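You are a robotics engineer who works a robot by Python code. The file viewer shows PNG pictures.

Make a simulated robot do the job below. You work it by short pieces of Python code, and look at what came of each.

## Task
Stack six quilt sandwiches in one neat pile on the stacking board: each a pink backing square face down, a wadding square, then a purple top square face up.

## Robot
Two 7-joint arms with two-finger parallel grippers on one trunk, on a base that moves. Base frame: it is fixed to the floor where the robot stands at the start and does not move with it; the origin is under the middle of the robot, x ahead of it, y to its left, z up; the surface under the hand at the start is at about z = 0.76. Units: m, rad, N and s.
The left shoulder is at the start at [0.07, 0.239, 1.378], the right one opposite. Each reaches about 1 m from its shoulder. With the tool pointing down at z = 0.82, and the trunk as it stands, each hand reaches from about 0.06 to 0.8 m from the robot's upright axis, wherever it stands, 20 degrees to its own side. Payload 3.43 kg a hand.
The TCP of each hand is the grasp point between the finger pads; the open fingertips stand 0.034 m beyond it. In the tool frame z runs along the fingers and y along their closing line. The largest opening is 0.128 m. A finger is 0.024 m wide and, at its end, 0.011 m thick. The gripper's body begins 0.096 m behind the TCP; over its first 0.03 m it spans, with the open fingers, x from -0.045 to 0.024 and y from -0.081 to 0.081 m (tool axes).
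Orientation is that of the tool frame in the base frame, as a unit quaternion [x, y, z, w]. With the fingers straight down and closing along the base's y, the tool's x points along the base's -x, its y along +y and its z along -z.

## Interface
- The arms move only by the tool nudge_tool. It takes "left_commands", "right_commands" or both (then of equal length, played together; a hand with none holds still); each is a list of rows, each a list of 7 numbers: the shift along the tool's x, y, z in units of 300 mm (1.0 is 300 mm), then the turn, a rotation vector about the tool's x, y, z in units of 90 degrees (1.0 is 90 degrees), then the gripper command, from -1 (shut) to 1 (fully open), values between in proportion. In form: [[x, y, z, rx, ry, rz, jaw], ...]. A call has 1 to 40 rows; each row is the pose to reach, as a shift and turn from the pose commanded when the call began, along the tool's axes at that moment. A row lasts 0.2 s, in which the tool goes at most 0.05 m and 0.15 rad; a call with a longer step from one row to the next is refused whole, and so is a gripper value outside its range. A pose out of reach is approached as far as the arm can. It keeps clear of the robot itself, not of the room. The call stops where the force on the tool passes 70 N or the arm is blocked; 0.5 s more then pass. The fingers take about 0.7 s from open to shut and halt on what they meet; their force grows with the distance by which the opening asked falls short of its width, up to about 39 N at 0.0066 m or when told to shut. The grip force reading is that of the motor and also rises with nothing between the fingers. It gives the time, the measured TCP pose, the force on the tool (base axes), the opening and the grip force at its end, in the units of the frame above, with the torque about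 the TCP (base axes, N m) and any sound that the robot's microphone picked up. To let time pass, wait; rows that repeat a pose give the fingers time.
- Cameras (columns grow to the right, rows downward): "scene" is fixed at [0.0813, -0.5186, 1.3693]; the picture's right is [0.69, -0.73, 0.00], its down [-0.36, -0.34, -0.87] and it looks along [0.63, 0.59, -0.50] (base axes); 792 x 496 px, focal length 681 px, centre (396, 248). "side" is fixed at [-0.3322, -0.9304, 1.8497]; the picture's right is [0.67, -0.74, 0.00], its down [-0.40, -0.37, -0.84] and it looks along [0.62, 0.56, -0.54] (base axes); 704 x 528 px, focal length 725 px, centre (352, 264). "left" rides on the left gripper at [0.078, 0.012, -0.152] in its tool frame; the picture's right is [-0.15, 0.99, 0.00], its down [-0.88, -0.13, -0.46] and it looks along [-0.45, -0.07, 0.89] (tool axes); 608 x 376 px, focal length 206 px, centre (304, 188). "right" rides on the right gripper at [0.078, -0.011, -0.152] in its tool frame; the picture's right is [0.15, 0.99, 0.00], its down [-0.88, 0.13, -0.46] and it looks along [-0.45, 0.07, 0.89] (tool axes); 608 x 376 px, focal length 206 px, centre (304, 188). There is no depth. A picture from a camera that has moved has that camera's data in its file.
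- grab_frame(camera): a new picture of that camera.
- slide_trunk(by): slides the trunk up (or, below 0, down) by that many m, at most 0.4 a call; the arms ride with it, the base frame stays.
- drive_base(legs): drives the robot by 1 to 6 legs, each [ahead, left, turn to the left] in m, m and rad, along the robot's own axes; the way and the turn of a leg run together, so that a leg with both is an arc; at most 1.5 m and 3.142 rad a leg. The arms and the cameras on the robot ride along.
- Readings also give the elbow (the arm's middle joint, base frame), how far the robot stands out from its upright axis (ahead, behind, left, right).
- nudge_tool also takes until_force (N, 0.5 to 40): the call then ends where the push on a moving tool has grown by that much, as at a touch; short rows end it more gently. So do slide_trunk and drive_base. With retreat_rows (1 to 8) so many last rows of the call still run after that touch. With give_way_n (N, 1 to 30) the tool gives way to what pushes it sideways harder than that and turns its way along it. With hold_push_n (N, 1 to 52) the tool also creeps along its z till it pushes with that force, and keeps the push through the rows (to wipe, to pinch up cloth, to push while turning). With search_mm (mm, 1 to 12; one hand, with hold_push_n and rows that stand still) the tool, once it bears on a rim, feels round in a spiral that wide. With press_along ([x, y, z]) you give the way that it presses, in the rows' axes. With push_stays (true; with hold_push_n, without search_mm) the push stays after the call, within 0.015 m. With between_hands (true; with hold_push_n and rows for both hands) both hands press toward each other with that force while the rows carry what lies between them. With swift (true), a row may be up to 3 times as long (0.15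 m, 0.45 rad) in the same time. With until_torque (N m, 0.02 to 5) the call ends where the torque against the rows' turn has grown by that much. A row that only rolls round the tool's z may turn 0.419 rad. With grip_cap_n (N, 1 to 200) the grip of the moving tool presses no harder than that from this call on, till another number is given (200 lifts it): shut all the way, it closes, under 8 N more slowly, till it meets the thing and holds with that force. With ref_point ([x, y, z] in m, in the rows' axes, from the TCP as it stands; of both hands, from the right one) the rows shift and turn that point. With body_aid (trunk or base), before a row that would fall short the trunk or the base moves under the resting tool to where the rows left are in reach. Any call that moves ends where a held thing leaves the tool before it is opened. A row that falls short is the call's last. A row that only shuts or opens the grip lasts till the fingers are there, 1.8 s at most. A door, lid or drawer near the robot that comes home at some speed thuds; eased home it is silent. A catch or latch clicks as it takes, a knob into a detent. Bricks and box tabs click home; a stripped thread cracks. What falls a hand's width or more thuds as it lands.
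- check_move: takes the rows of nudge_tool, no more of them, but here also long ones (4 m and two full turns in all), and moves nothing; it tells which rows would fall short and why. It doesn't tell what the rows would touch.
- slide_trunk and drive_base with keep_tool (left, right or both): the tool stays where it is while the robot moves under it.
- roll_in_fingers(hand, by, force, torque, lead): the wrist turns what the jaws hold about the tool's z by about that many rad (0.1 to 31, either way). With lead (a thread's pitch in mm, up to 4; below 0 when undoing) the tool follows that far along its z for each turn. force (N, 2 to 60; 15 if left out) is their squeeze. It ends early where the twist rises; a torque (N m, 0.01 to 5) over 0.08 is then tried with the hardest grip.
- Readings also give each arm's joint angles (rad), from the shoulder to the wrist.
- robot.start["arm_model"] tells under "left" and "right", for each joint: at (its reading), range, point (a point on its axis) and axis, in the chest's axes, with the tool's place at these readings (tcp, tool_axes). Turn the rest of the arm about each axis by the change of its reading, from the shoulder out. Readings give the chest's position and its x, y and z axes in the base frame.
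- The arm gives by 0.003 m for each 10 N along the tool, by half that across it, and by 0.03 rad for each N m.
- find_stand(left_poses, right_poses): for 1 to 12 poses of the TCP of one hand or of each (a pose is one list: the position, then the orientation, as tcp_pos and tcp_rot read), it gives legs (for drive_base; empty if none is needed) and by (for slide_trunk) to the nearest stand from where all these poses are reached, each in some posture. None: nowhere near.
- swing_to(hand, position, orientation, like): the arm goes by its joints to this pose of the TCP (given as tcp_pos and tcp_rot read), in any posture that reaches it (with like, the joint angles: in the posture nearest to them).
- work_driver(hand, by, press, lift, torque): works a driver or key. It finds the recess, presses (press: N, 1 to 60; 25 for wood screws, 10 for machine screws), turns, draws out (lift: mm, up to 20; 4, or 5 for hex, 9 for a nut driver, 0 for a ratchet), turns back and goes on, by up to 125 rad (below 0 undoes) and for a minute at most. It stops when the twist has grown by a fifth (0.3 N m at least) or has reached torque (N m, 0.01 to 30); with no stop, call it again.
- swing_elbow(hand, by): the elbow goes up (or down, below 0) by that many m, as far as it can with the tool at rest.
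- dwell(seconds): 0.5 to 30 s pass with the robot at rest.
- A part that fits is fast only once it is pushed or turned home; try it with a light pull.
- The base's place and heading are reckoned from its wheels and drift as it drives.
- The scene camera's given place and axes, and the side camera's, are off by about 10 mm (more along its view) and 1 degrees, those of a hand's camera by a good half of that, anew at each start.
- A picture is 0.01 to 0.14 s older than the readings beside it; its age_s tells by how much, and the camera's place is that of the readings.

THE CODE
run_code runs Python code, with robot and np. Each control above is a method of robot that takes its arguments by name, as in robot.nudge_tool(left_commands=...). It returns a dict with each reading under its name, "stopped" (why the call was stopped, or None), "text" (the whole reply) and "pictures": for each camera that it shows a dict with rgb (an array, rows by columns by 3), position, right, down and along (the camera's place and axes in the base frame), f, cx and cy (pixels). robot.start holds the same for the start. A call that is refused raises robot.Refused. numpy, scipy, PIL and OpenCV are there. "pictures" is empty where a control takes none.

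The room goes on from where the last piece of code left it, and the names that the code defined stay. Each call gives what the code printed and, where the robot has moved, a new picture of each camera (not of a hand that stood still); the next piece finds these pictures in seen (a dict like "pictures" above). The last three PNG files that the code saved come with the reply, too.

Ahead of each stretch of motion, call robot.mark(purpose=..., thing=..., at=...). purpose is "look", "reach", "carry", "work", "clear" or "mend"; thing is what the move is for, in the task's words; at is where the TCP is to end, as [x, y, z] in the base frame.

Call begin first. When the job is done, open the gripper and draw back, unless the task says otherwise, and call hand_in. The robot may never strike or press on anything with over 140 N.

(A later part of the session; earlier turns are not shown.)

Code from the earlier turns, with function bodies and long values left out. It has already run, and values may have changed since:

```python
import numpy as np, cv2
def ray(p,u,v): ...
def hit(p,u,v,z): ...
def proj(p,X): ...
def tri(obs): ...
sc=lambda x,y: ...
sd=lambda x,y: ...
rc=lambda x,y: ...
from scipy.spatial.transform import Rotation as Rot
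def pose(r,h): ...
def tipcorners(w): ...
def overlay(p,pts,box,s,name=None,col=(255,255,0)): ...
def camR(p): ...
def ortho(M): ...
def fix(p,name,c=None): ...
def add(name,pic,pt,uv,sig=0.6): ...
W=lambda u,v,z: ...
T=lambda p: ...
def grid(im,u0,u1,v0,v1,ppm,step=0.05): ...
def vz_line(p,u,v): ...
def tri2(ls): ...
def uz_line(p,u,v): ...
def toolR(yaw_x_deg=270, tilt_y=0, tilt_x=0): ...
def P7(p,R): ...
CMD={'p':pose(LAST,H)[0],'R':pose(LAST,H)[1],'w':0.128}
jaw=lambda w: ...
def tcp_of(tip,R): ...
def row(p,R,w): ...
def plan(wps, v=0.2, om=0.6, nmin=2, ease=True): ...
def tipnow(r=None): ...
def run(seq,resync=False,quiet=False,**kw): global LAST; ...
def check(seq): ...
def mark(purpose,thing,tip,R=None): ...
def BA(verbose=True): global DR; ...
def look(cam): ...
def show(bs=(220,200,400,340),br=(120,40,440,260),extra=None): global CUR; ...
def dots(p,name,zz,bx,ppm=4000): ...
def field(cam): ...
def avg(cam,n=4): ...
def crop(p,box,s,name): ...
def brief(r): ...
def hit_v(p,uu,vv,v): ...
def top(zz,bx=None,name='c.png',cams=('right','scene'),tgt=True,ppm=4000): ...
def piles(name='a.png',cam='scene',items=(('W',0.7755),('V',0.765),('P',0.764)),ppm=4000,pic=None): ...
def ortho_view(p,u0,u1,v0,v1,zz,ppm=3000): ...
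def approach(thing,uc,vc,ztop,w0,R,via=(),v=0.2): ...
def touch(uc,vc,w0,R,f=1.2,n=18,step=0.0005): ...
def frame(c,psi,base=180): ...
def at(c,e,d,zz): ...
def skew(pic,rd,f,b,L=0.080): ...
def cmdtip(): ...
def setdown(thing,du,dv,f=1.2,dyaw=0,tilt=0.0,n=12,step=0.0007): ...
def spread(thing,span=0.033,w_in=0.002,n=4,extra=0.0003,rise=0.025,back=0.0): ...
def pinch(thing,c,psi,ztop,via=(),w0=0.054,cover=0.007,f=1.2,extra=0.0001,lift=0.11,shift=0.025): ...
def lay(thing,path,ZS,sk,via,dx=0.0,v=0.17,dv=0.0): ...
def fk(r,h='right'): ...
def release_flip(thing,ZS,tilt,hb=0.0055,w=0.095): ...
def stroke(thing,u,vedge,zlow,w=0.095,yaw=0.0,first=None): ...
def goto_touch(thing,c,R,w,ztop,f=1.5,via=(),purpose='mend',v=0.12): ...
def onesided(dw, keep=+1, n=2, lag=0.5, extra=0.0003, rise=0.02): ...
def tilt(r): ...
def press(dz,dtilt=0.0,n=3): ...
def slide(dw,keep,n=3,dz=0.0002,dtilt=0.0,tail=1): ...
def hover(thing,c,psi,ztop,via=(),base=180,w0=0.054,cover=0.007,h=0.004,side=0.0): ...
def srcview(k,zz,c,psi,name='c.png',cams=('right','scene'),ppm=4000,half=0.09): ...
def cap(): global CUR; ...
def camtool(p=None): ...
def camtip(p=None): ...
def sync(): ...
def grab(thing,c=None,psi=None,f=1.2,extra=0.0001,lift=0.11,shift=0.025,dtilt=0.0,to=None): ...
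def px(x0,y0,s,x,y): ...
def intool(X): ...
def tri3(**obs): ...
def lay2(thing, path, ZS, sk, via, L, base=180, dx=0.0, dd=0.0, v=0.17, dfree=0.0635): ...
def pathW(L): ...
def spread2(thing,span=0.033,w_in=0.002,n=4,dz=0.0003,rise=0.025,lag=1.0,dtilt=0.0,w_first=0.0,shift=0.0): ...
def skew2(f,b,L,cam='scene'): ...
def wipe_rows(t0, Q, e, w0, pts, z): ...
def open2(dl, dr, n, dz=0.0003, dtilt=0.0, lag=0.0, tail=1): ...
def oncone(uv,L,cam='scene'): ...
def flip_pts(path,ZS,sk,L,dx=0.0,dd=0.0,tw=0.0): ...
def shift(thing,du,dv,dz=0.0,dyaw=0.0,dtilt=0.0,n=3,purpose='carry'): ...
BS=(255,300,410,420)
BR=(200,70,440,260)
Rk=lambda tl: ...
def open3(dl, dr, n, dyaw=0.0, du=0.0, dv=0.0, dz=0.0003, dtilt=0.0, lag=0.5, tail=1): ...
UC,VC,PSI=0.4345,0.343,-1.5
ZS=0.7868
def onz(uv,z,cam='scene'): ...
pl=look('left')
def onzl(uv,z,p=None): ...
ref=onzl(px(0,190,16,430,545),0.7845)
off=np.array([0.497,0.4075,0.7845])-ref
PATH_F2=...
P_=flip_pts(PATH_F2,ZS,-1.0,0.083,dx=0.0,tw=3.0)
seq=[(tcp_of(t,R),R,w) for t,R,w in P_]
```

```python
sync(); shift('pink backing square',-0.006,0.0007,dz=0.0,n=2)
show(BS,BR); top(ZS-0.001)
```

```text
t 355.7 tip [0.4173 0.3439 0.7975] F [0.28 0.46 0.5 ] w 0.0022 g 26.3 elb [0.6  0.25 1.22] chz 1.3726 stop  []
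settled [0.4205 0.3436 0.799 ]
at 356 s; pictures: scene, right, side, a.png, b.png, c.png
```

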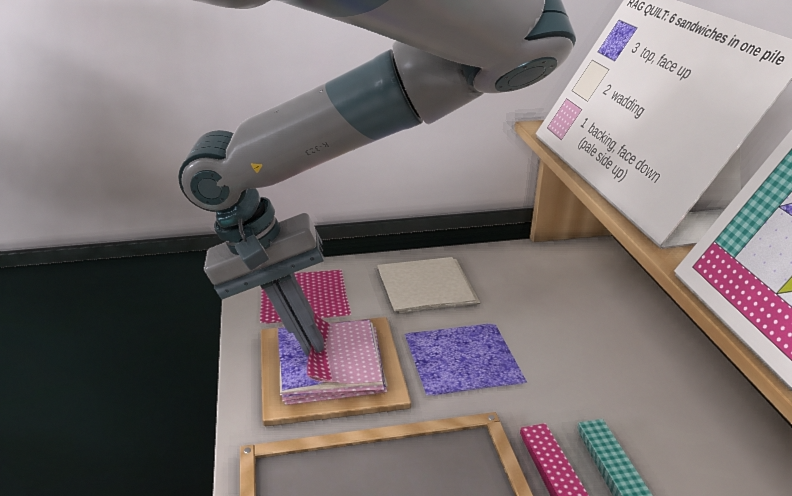

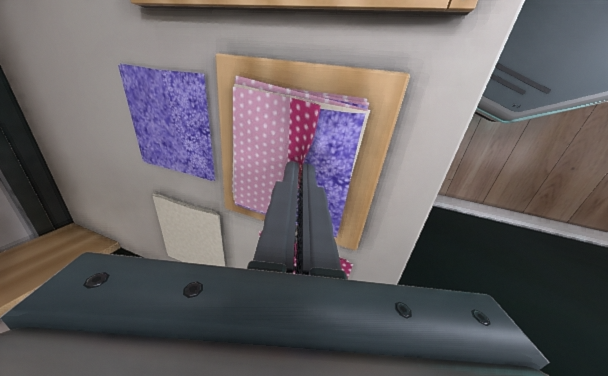

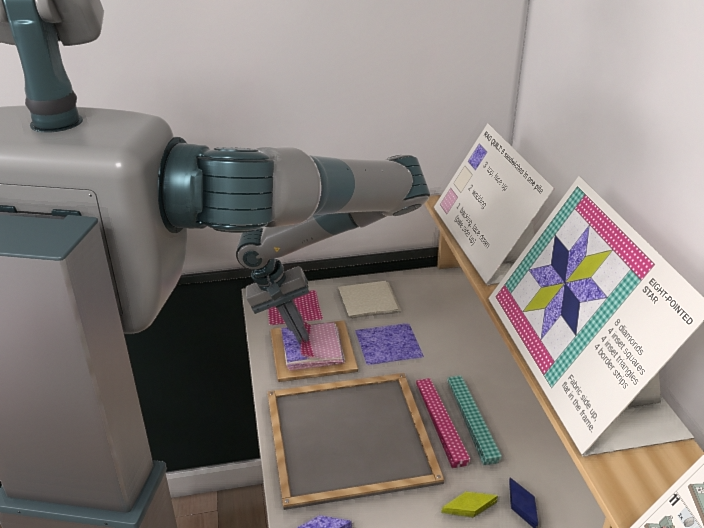

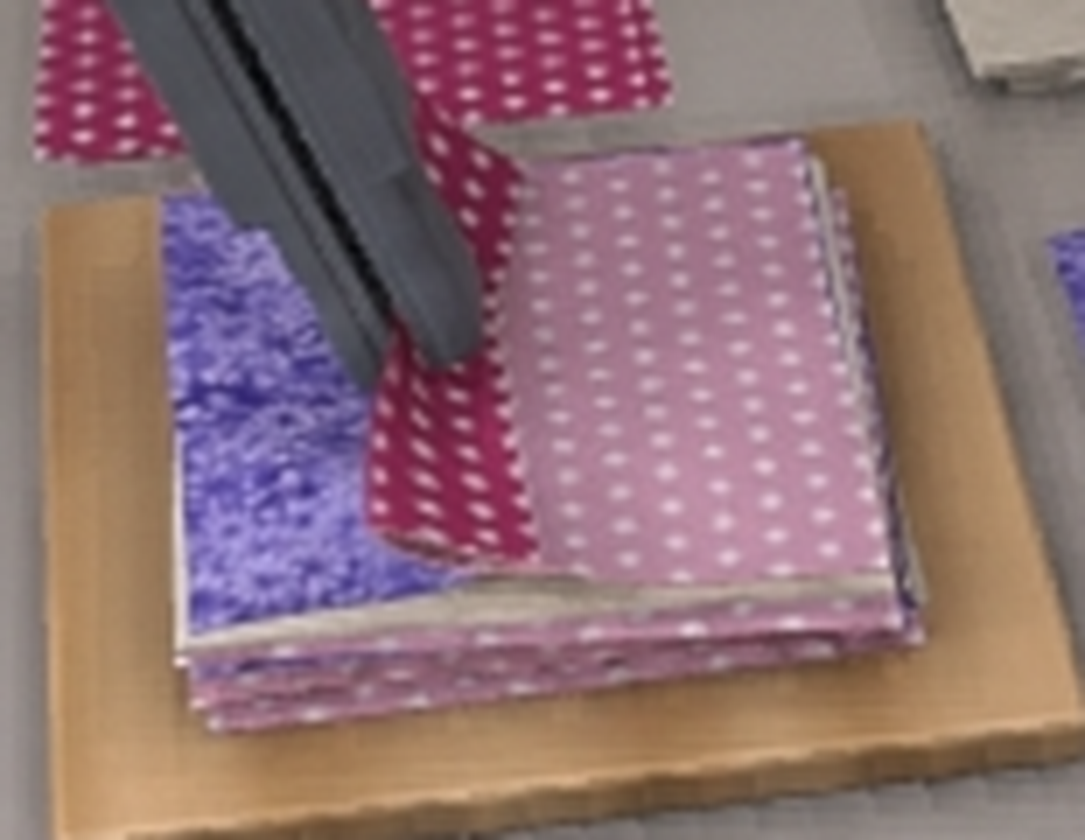

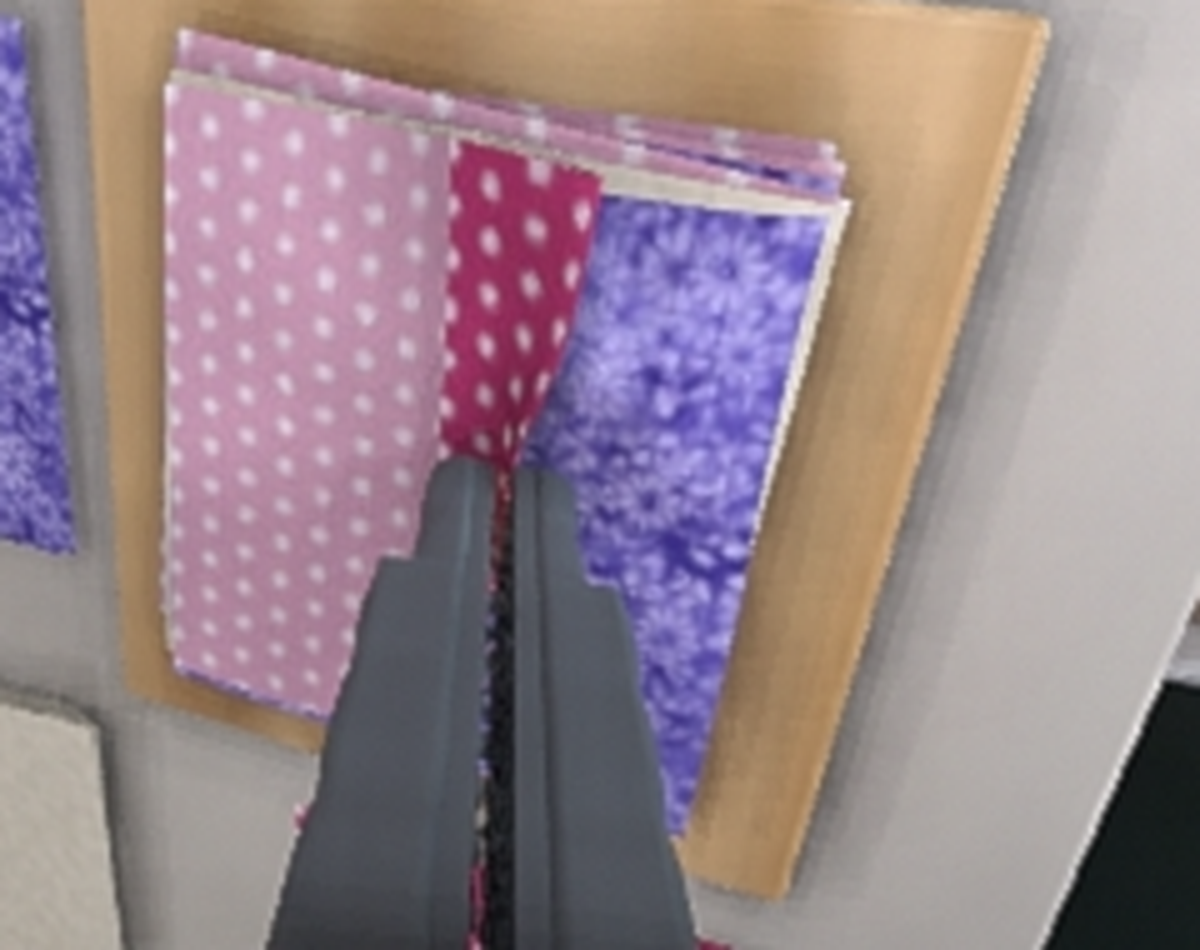

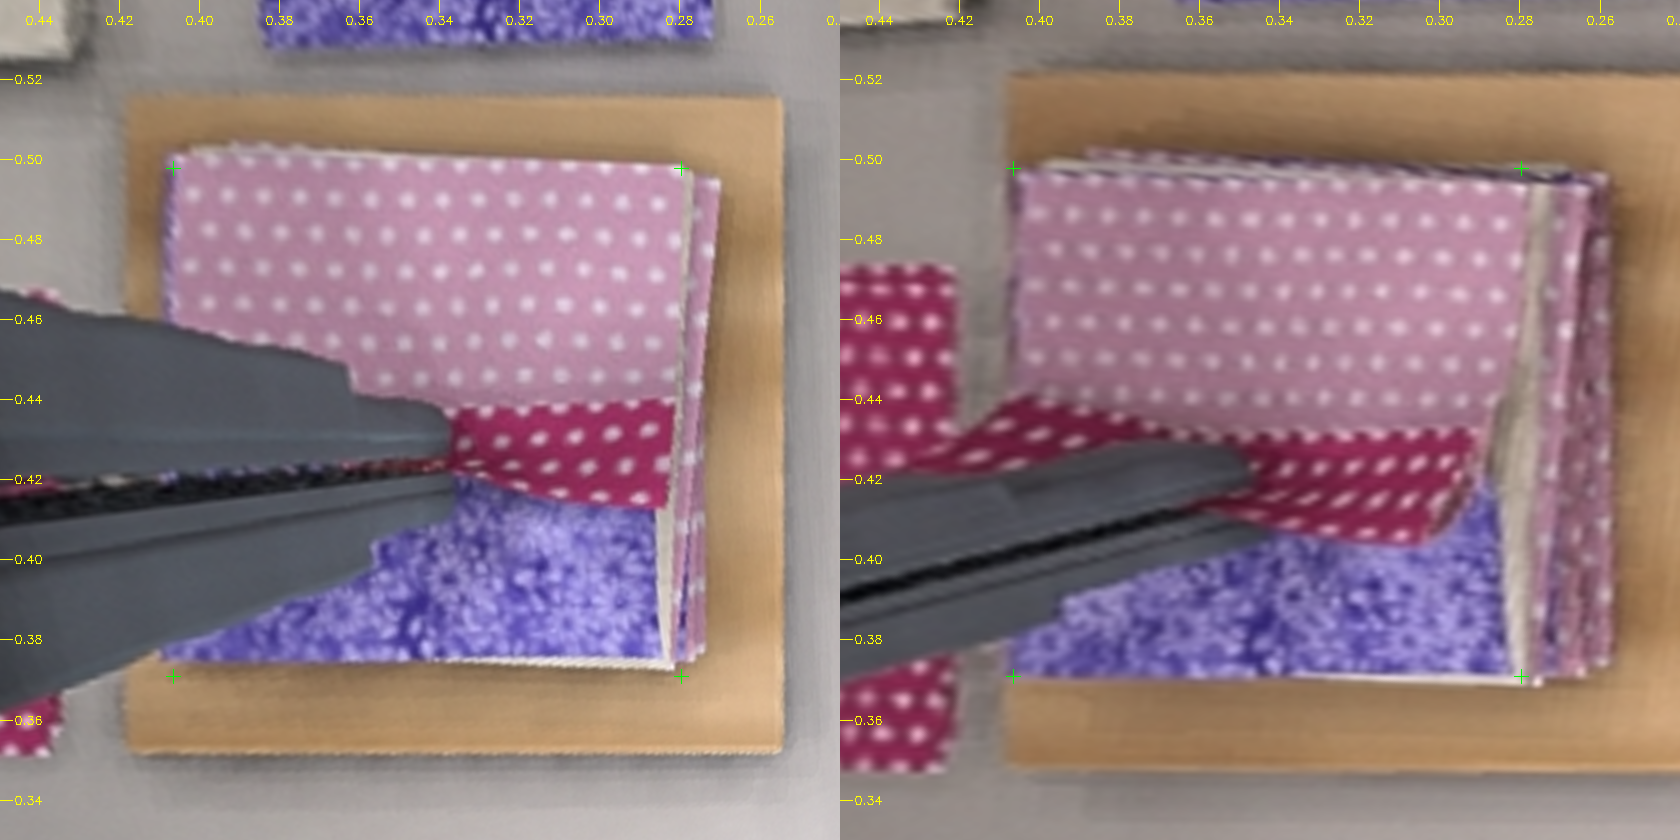

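```python
sync(); t0=cmdtip(); Q=CMD['R']; yv=T(Q[:,1]); REL0=t0.copy()
mark('clear','pink backing square',t0-yv*0.018,Q)
r=run([(tcp_of(t0-yv*d/2,Q),Q,ww) for d,ww in ((0.006,0.006),(0.018,0.016),(0.032,0.030),(0.036,0.038))]); print(camtip().round(4))
show(BS,BR); top(ZS-0.001)
```

```text
t 357.0 tip [0.4333 0.3436 0.8031] F [-0.64 -0.48  0.2 ] w 0.0381 g 0.2 elb [0.62 0.24 1.23] chz 1.3726 stop  []
[0.4344 0.3424 0.8042]
at 357 s; pictures: scene, right, side, a.png, b.png, c.png
```

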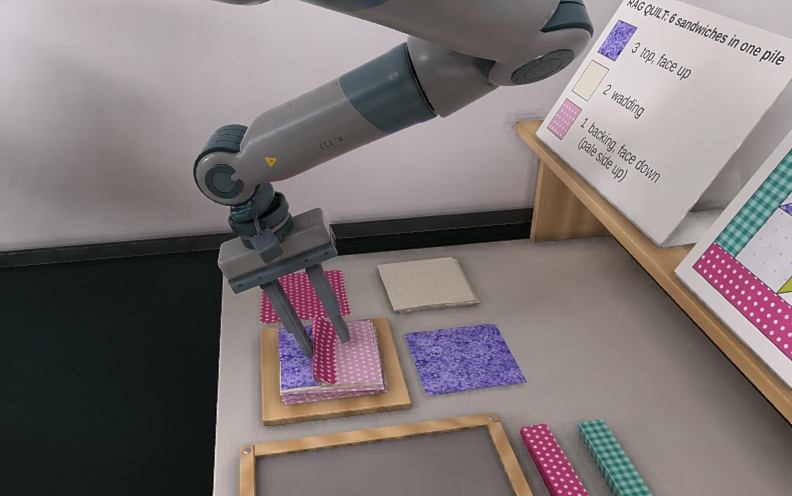

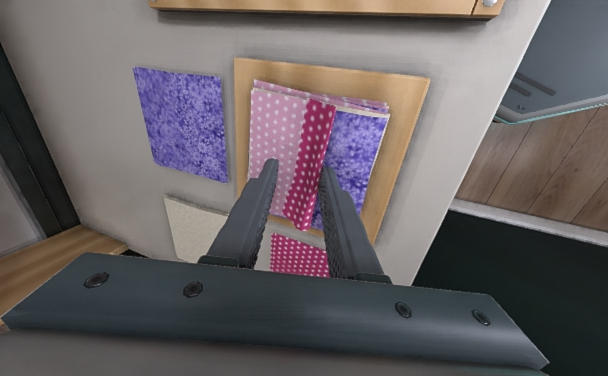

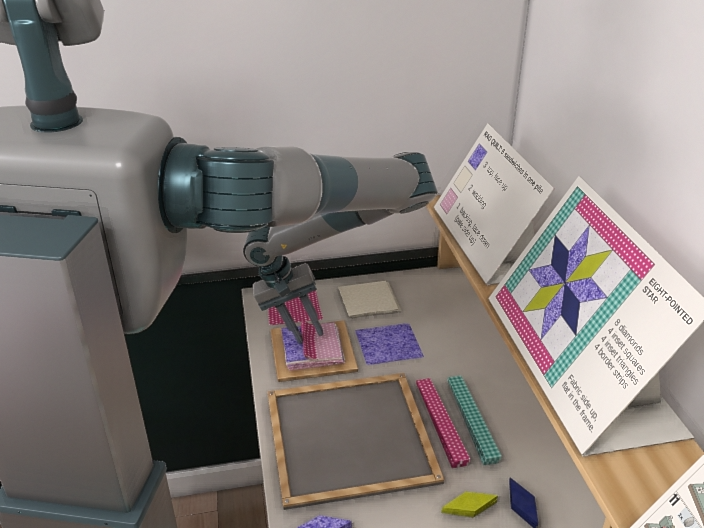

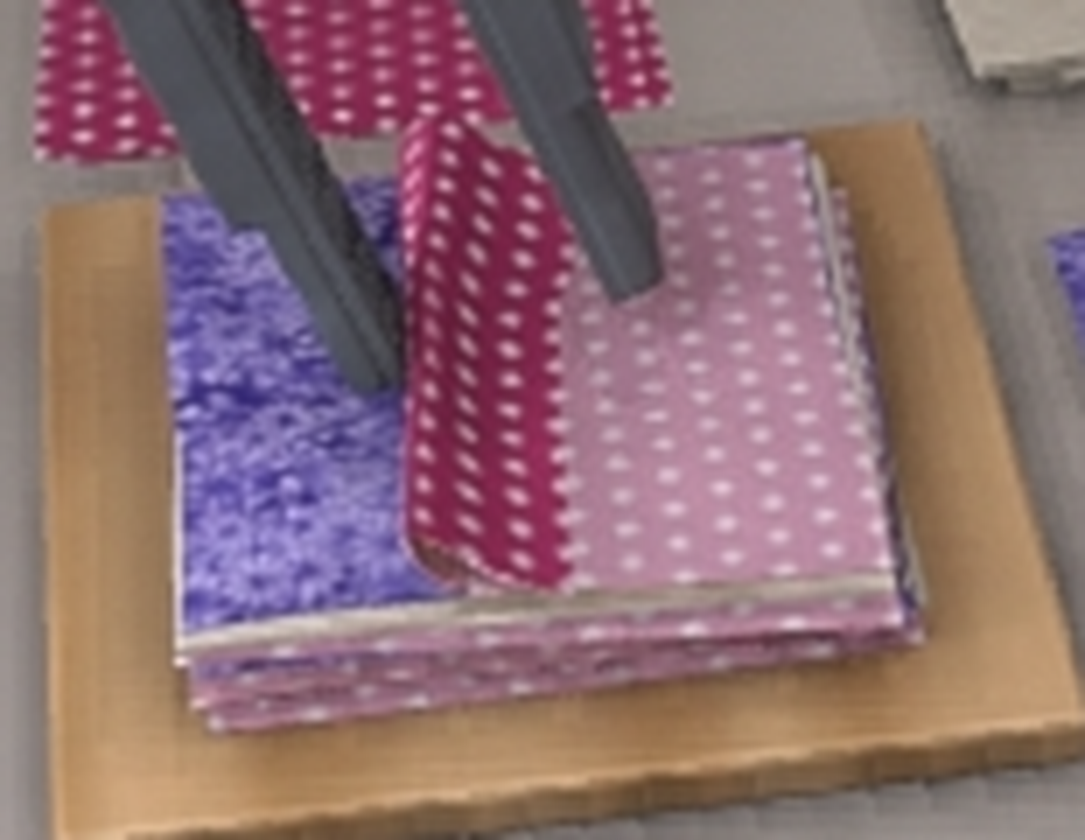

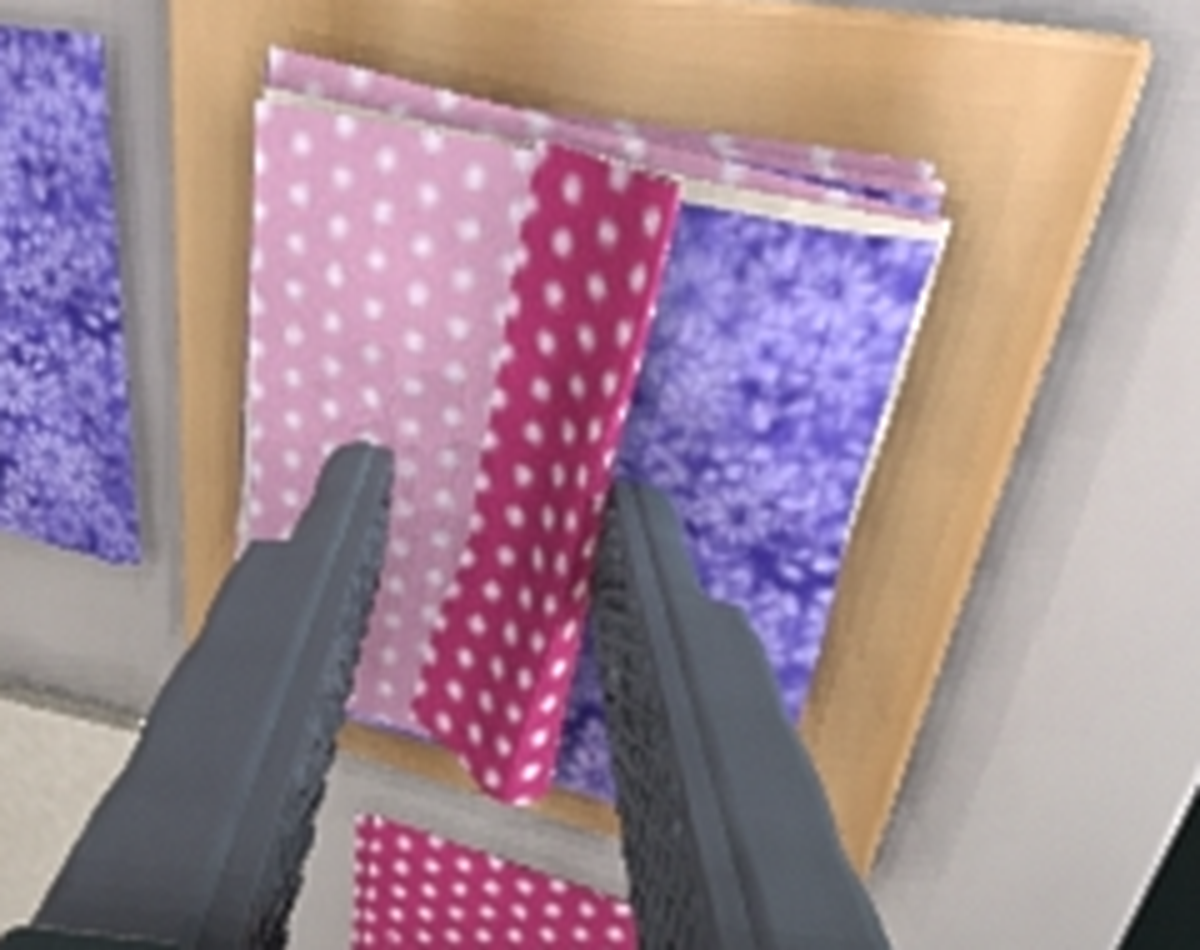

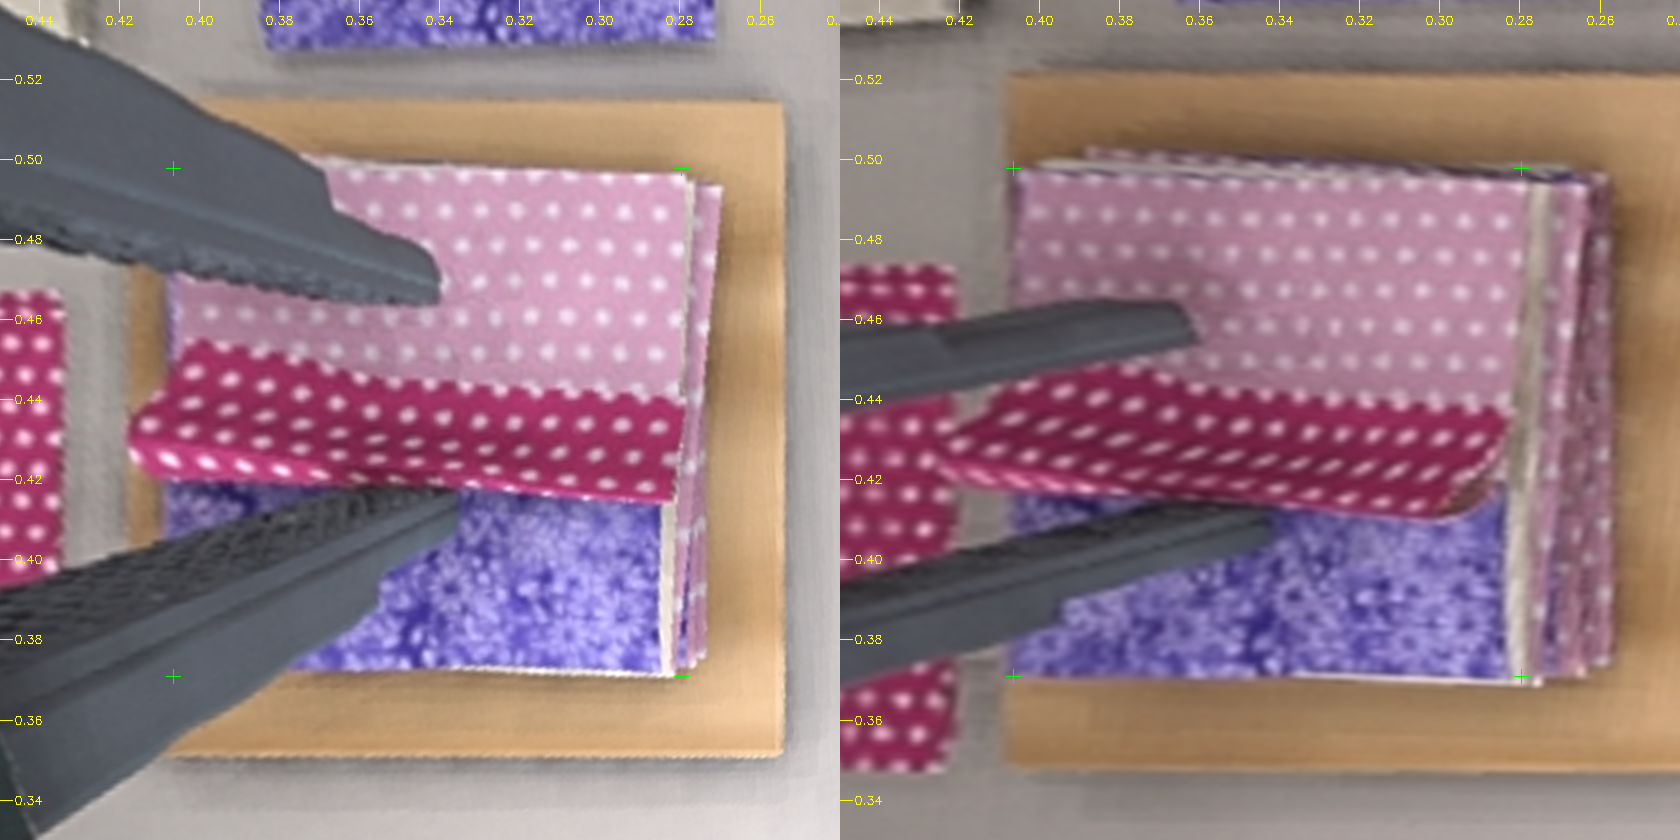

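```python
sync(); t0=cmdtip(); Q=CMD['R']; Q0=toolR(270+PSI); t2=np.array([0.4245,0.336,ZS+0.007]); seq=[]
for k in (0.3,0.65,1.0):
    Qk=Q0@Rot.from_euler('x',20*(1-k),degrees=True).as_matrix(); seq.append((tcp_of(t0+(t2-t0)*k+[0,0,0.002*(k<1)],Qk),Qk,0.038+(0.056-0.038)*k))
mark('work','pink backing square',t2,Q0); r=run(seq); print(camtip().round(4),tilt(r))
show(BS,BR); top(ZS-0.001)
```

```text
t 358.3 tip [0.4236 0.3371 0.7927] F [ 0.92 -0.56 -0.3 ] w 0.056 g 0.1 elb [0.67 0.17 1.24] chz 1.3726 stop  []
[0.4261 0.3376 0.7938] (np.float64(-0.15), np.float64(-0.05))
at 358 s; pictures: scene, right, side, a.png, b.png, c.png
```

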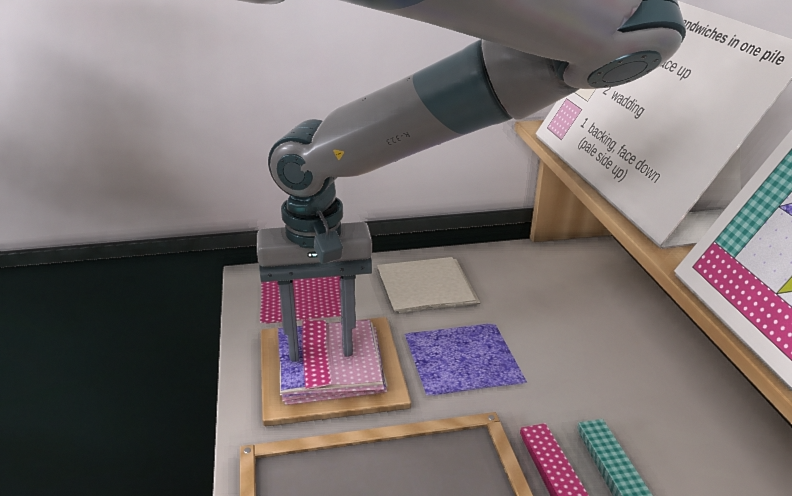

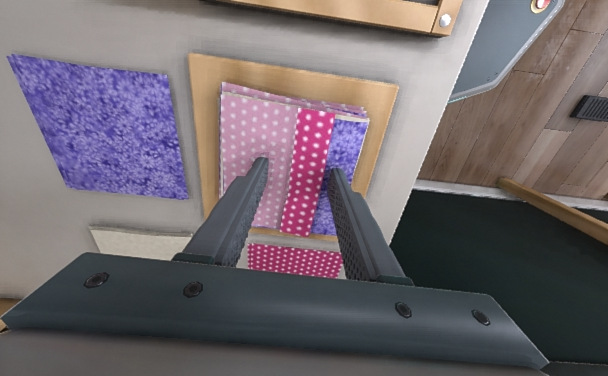

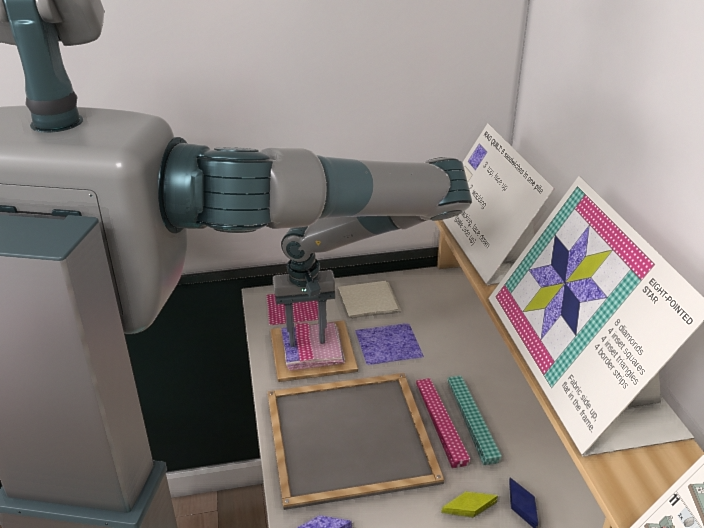

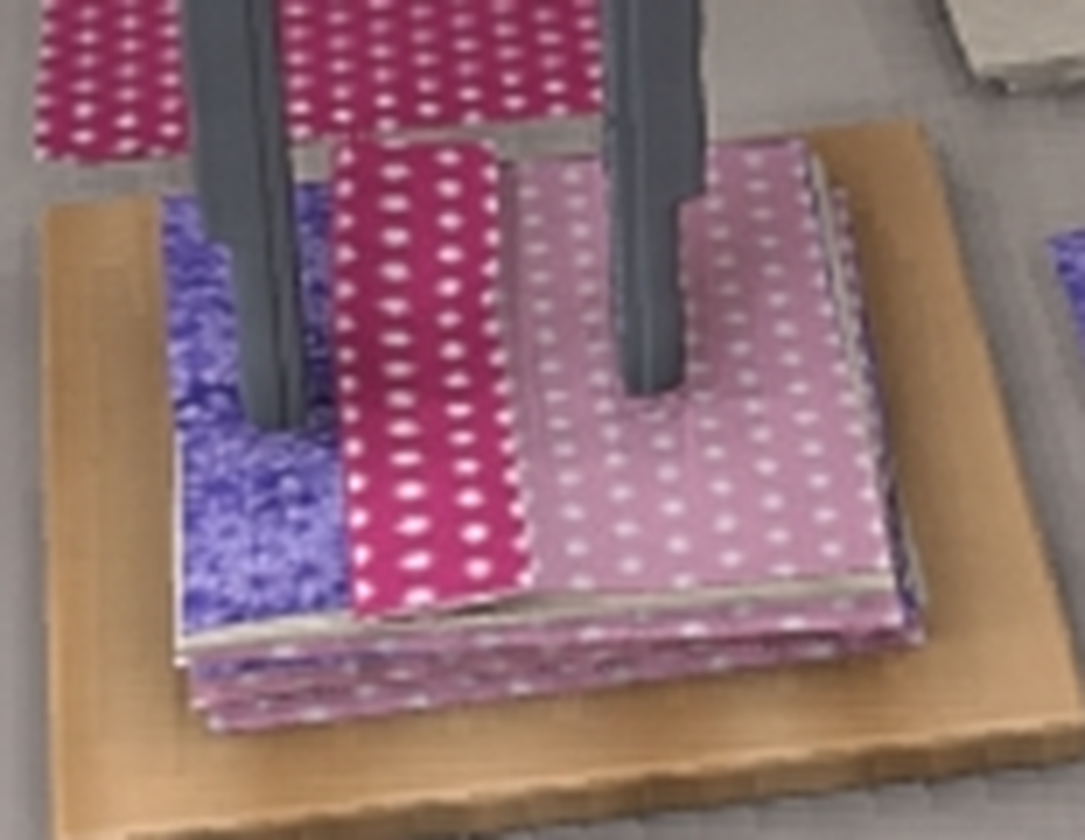

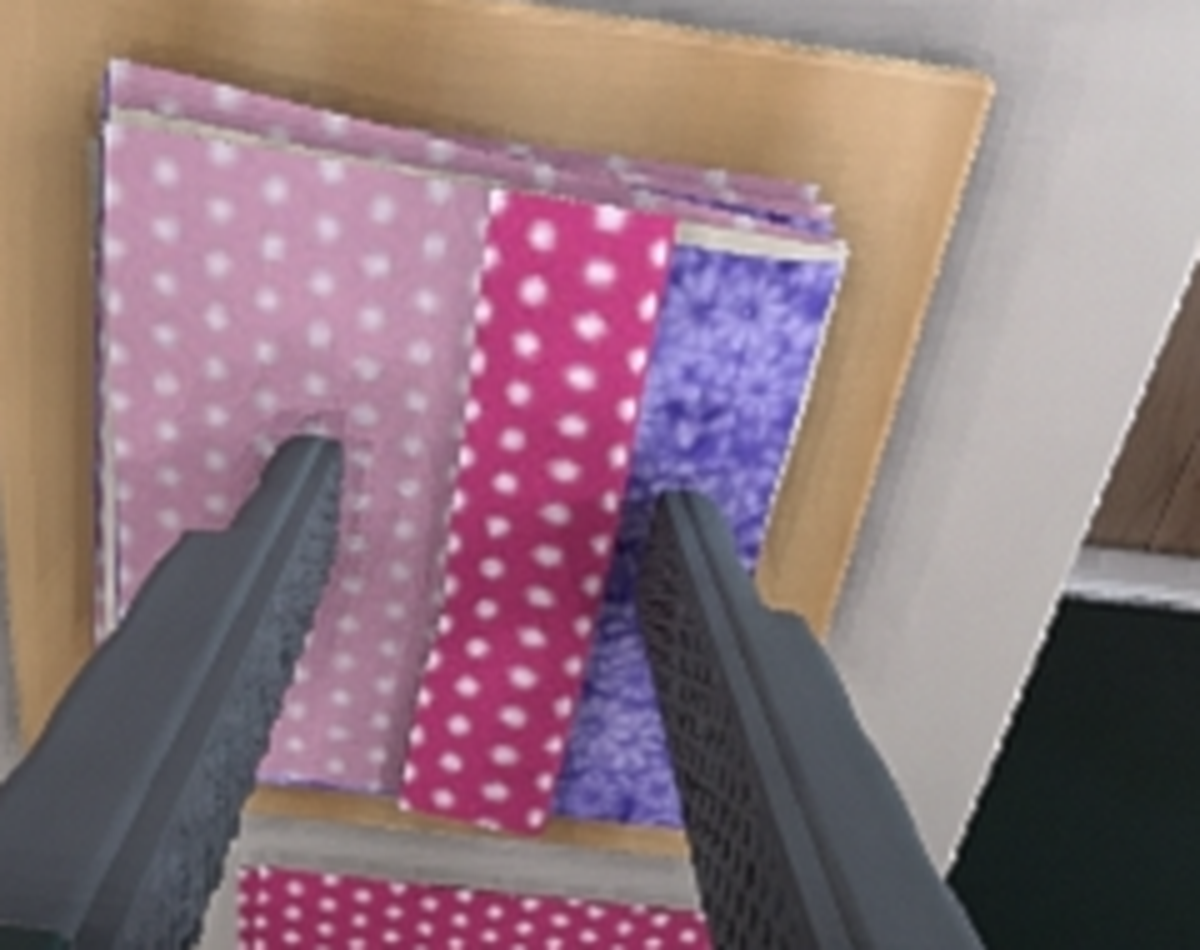

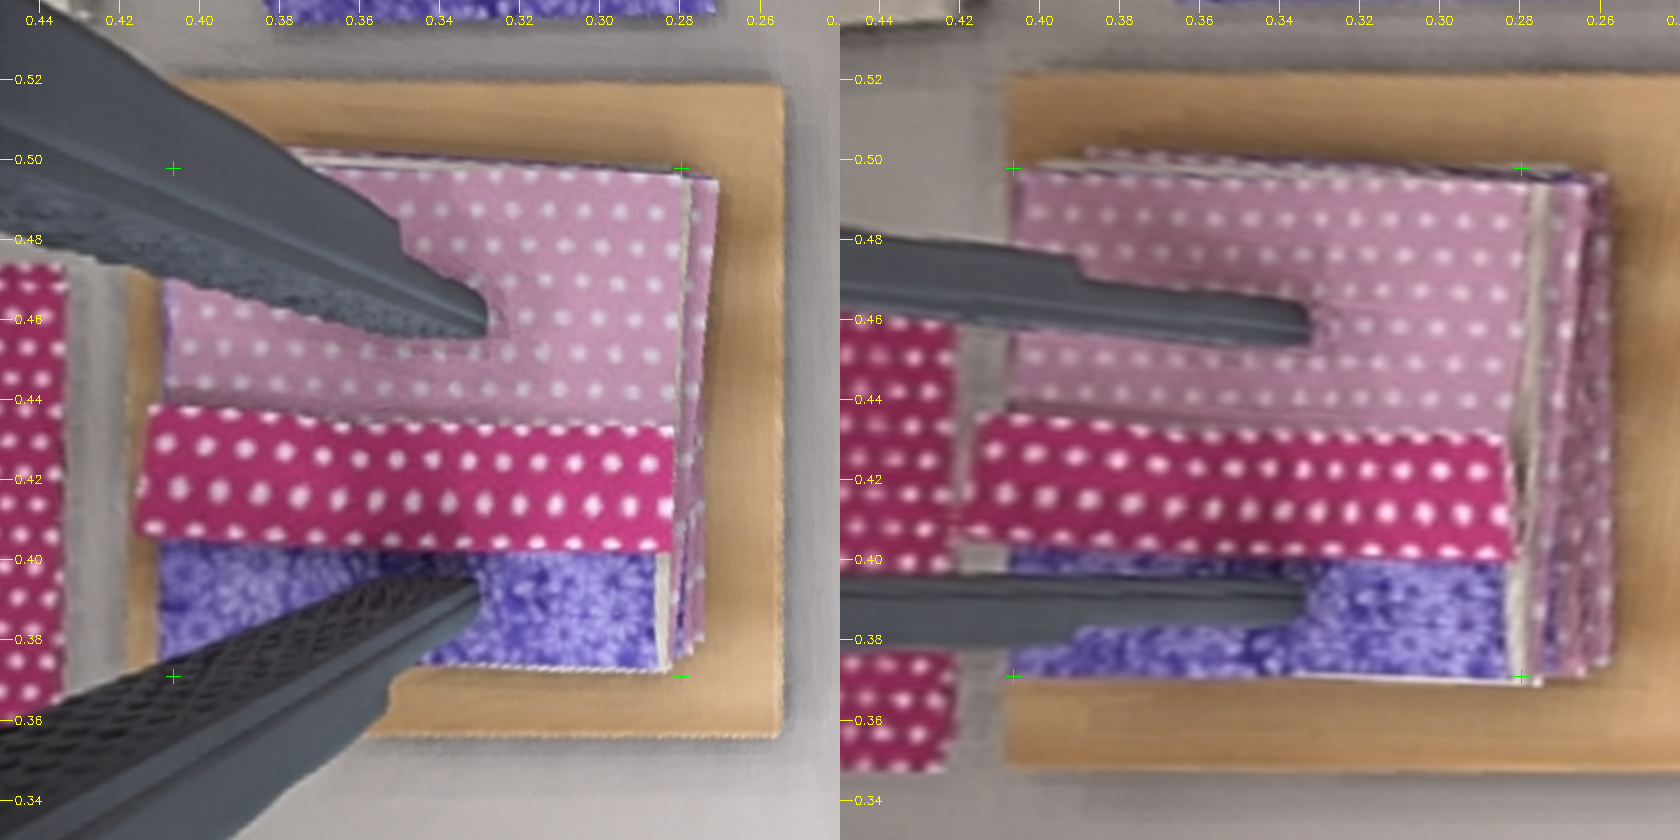

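```python
sync(); t0=cmdtip(); Q0=toolR(270+PSI); c=np.array([0.4228,0.348])
seq=[(tcp_of(np.array(p),Q0),Q0,w) for p,w in (((0.4245,0.341,0.7965),0.050),((c[0],0.346,0.7975),0.038),((c[0],c[1],0.7955),0.034),((c[0],c[1],0.7925),0.034),((c[0],c[1],0.7902),0.034))]
mark('work','pink backing square',(c[0],c[1],0.7902),Q0); r=run(seq); print(camtip().round(4),tilt(r))
show(BS,BR); top(ZS-0.001)
```

```text
t 359.6 tip [0.4196 0.3475 0.7905] F [0.12 0.84 1.  ] w 0.0341 g 0.0 elb [0.66 0.18 1.24] chz 1.3726 stop  []
[0.423  0.3471 0.7908] (np.float64(0.05), np.float64(0.36))
at 360 s; pictures: scene, right, side, a.png, b.png, c.png
```

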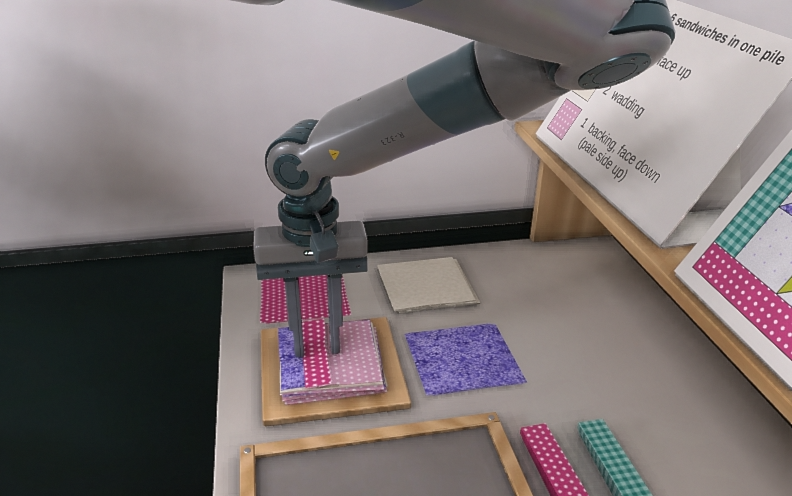

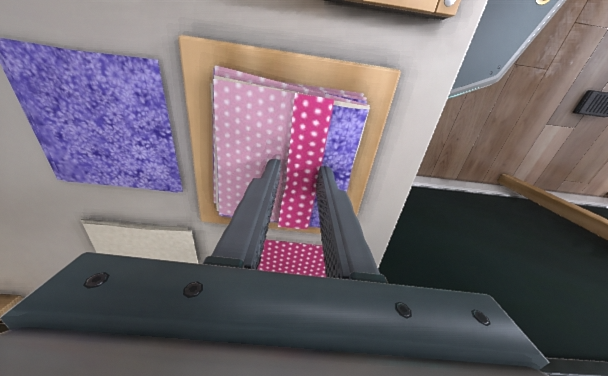

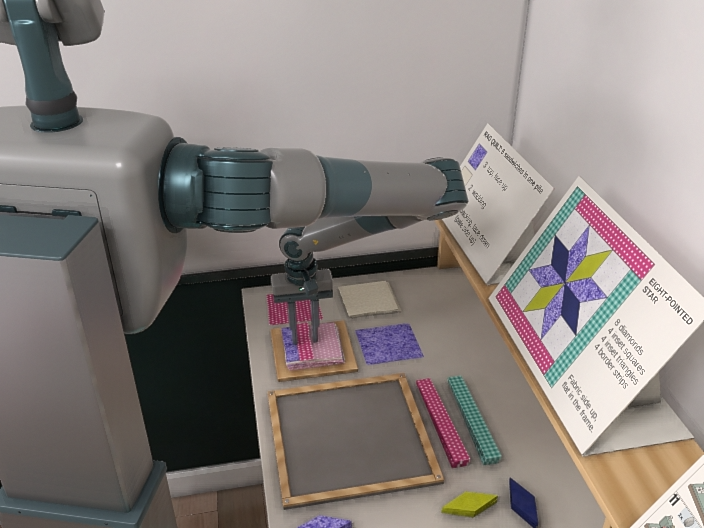

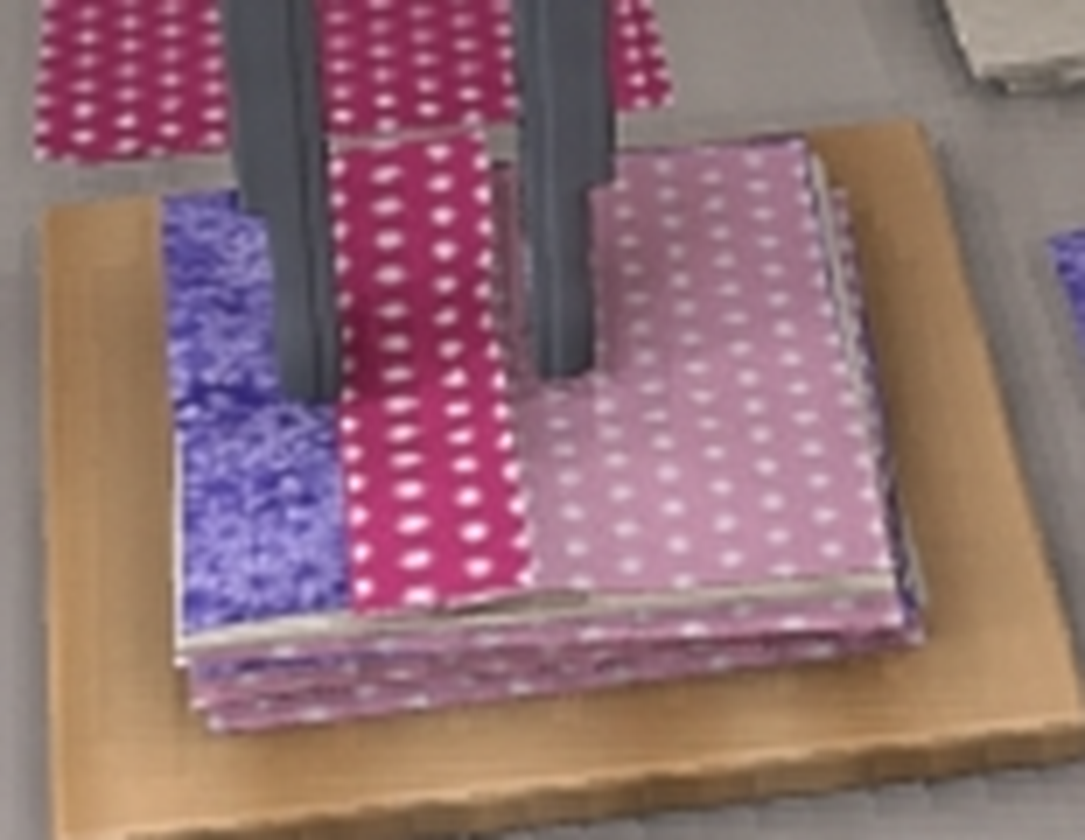

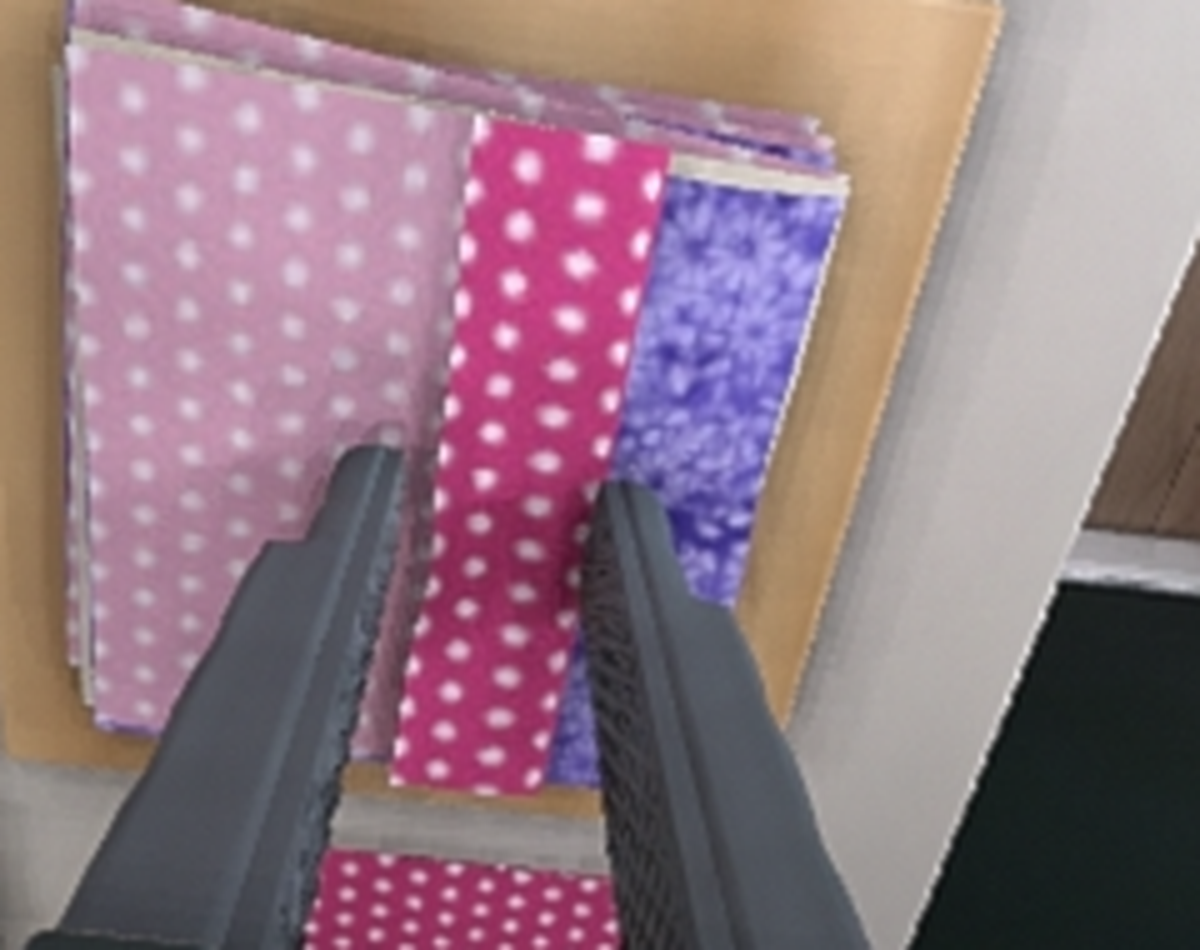

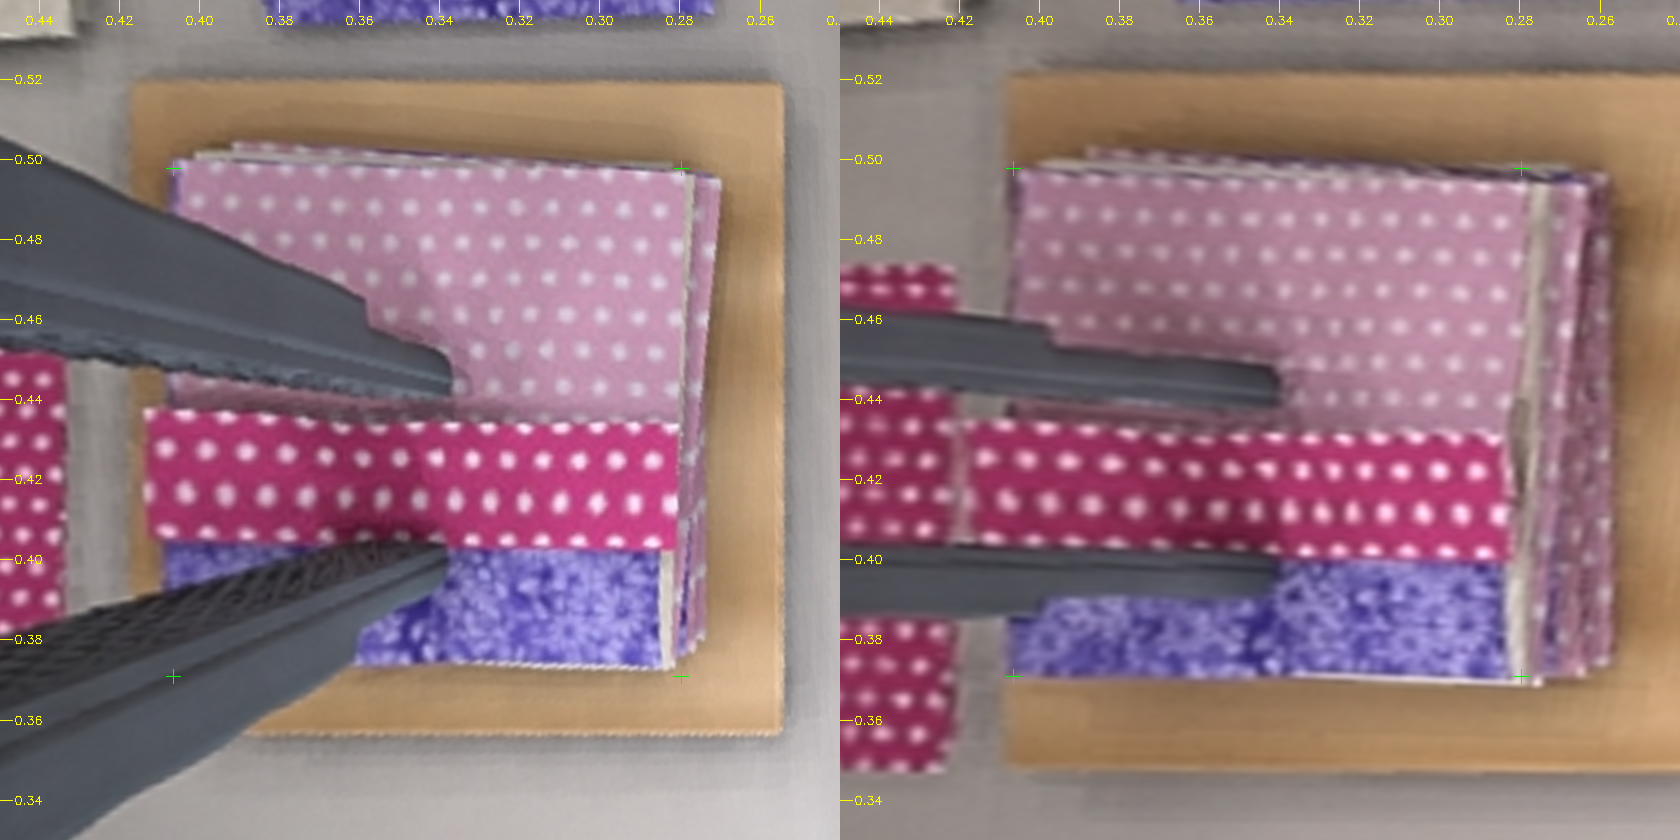

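```python
t0=cmdtip(); Q=CMD['R']@Rot.from_euler('x',-0.6,degrees=True).as_matrix()
r=run([(tcp_of(t0+[0.0003,0.002,-0.0008],Q),Q,0.034),(tcp_of(t0+[0.0003,0.003,-0.0015],Q),Q,0.034)]); print(camtip().round(4),tilt(r))
show((280,320,370,400),(240,100,370,240)); top(ZS-0.001)
```

```text
t 360.4 tip [0.4225 0.3497 0.7886] F [-1.04  0.22  1.5 ] w 0.0341 g 0.1 elb [0.66 0.18 1.24] chz 1.3726 stop  []
[0.4226 0.3482 0.7878] (np.float64(-0.77), np.float64(0.5))
at 361 s; pictures: scene, side, a.png, b.png, c.png
```

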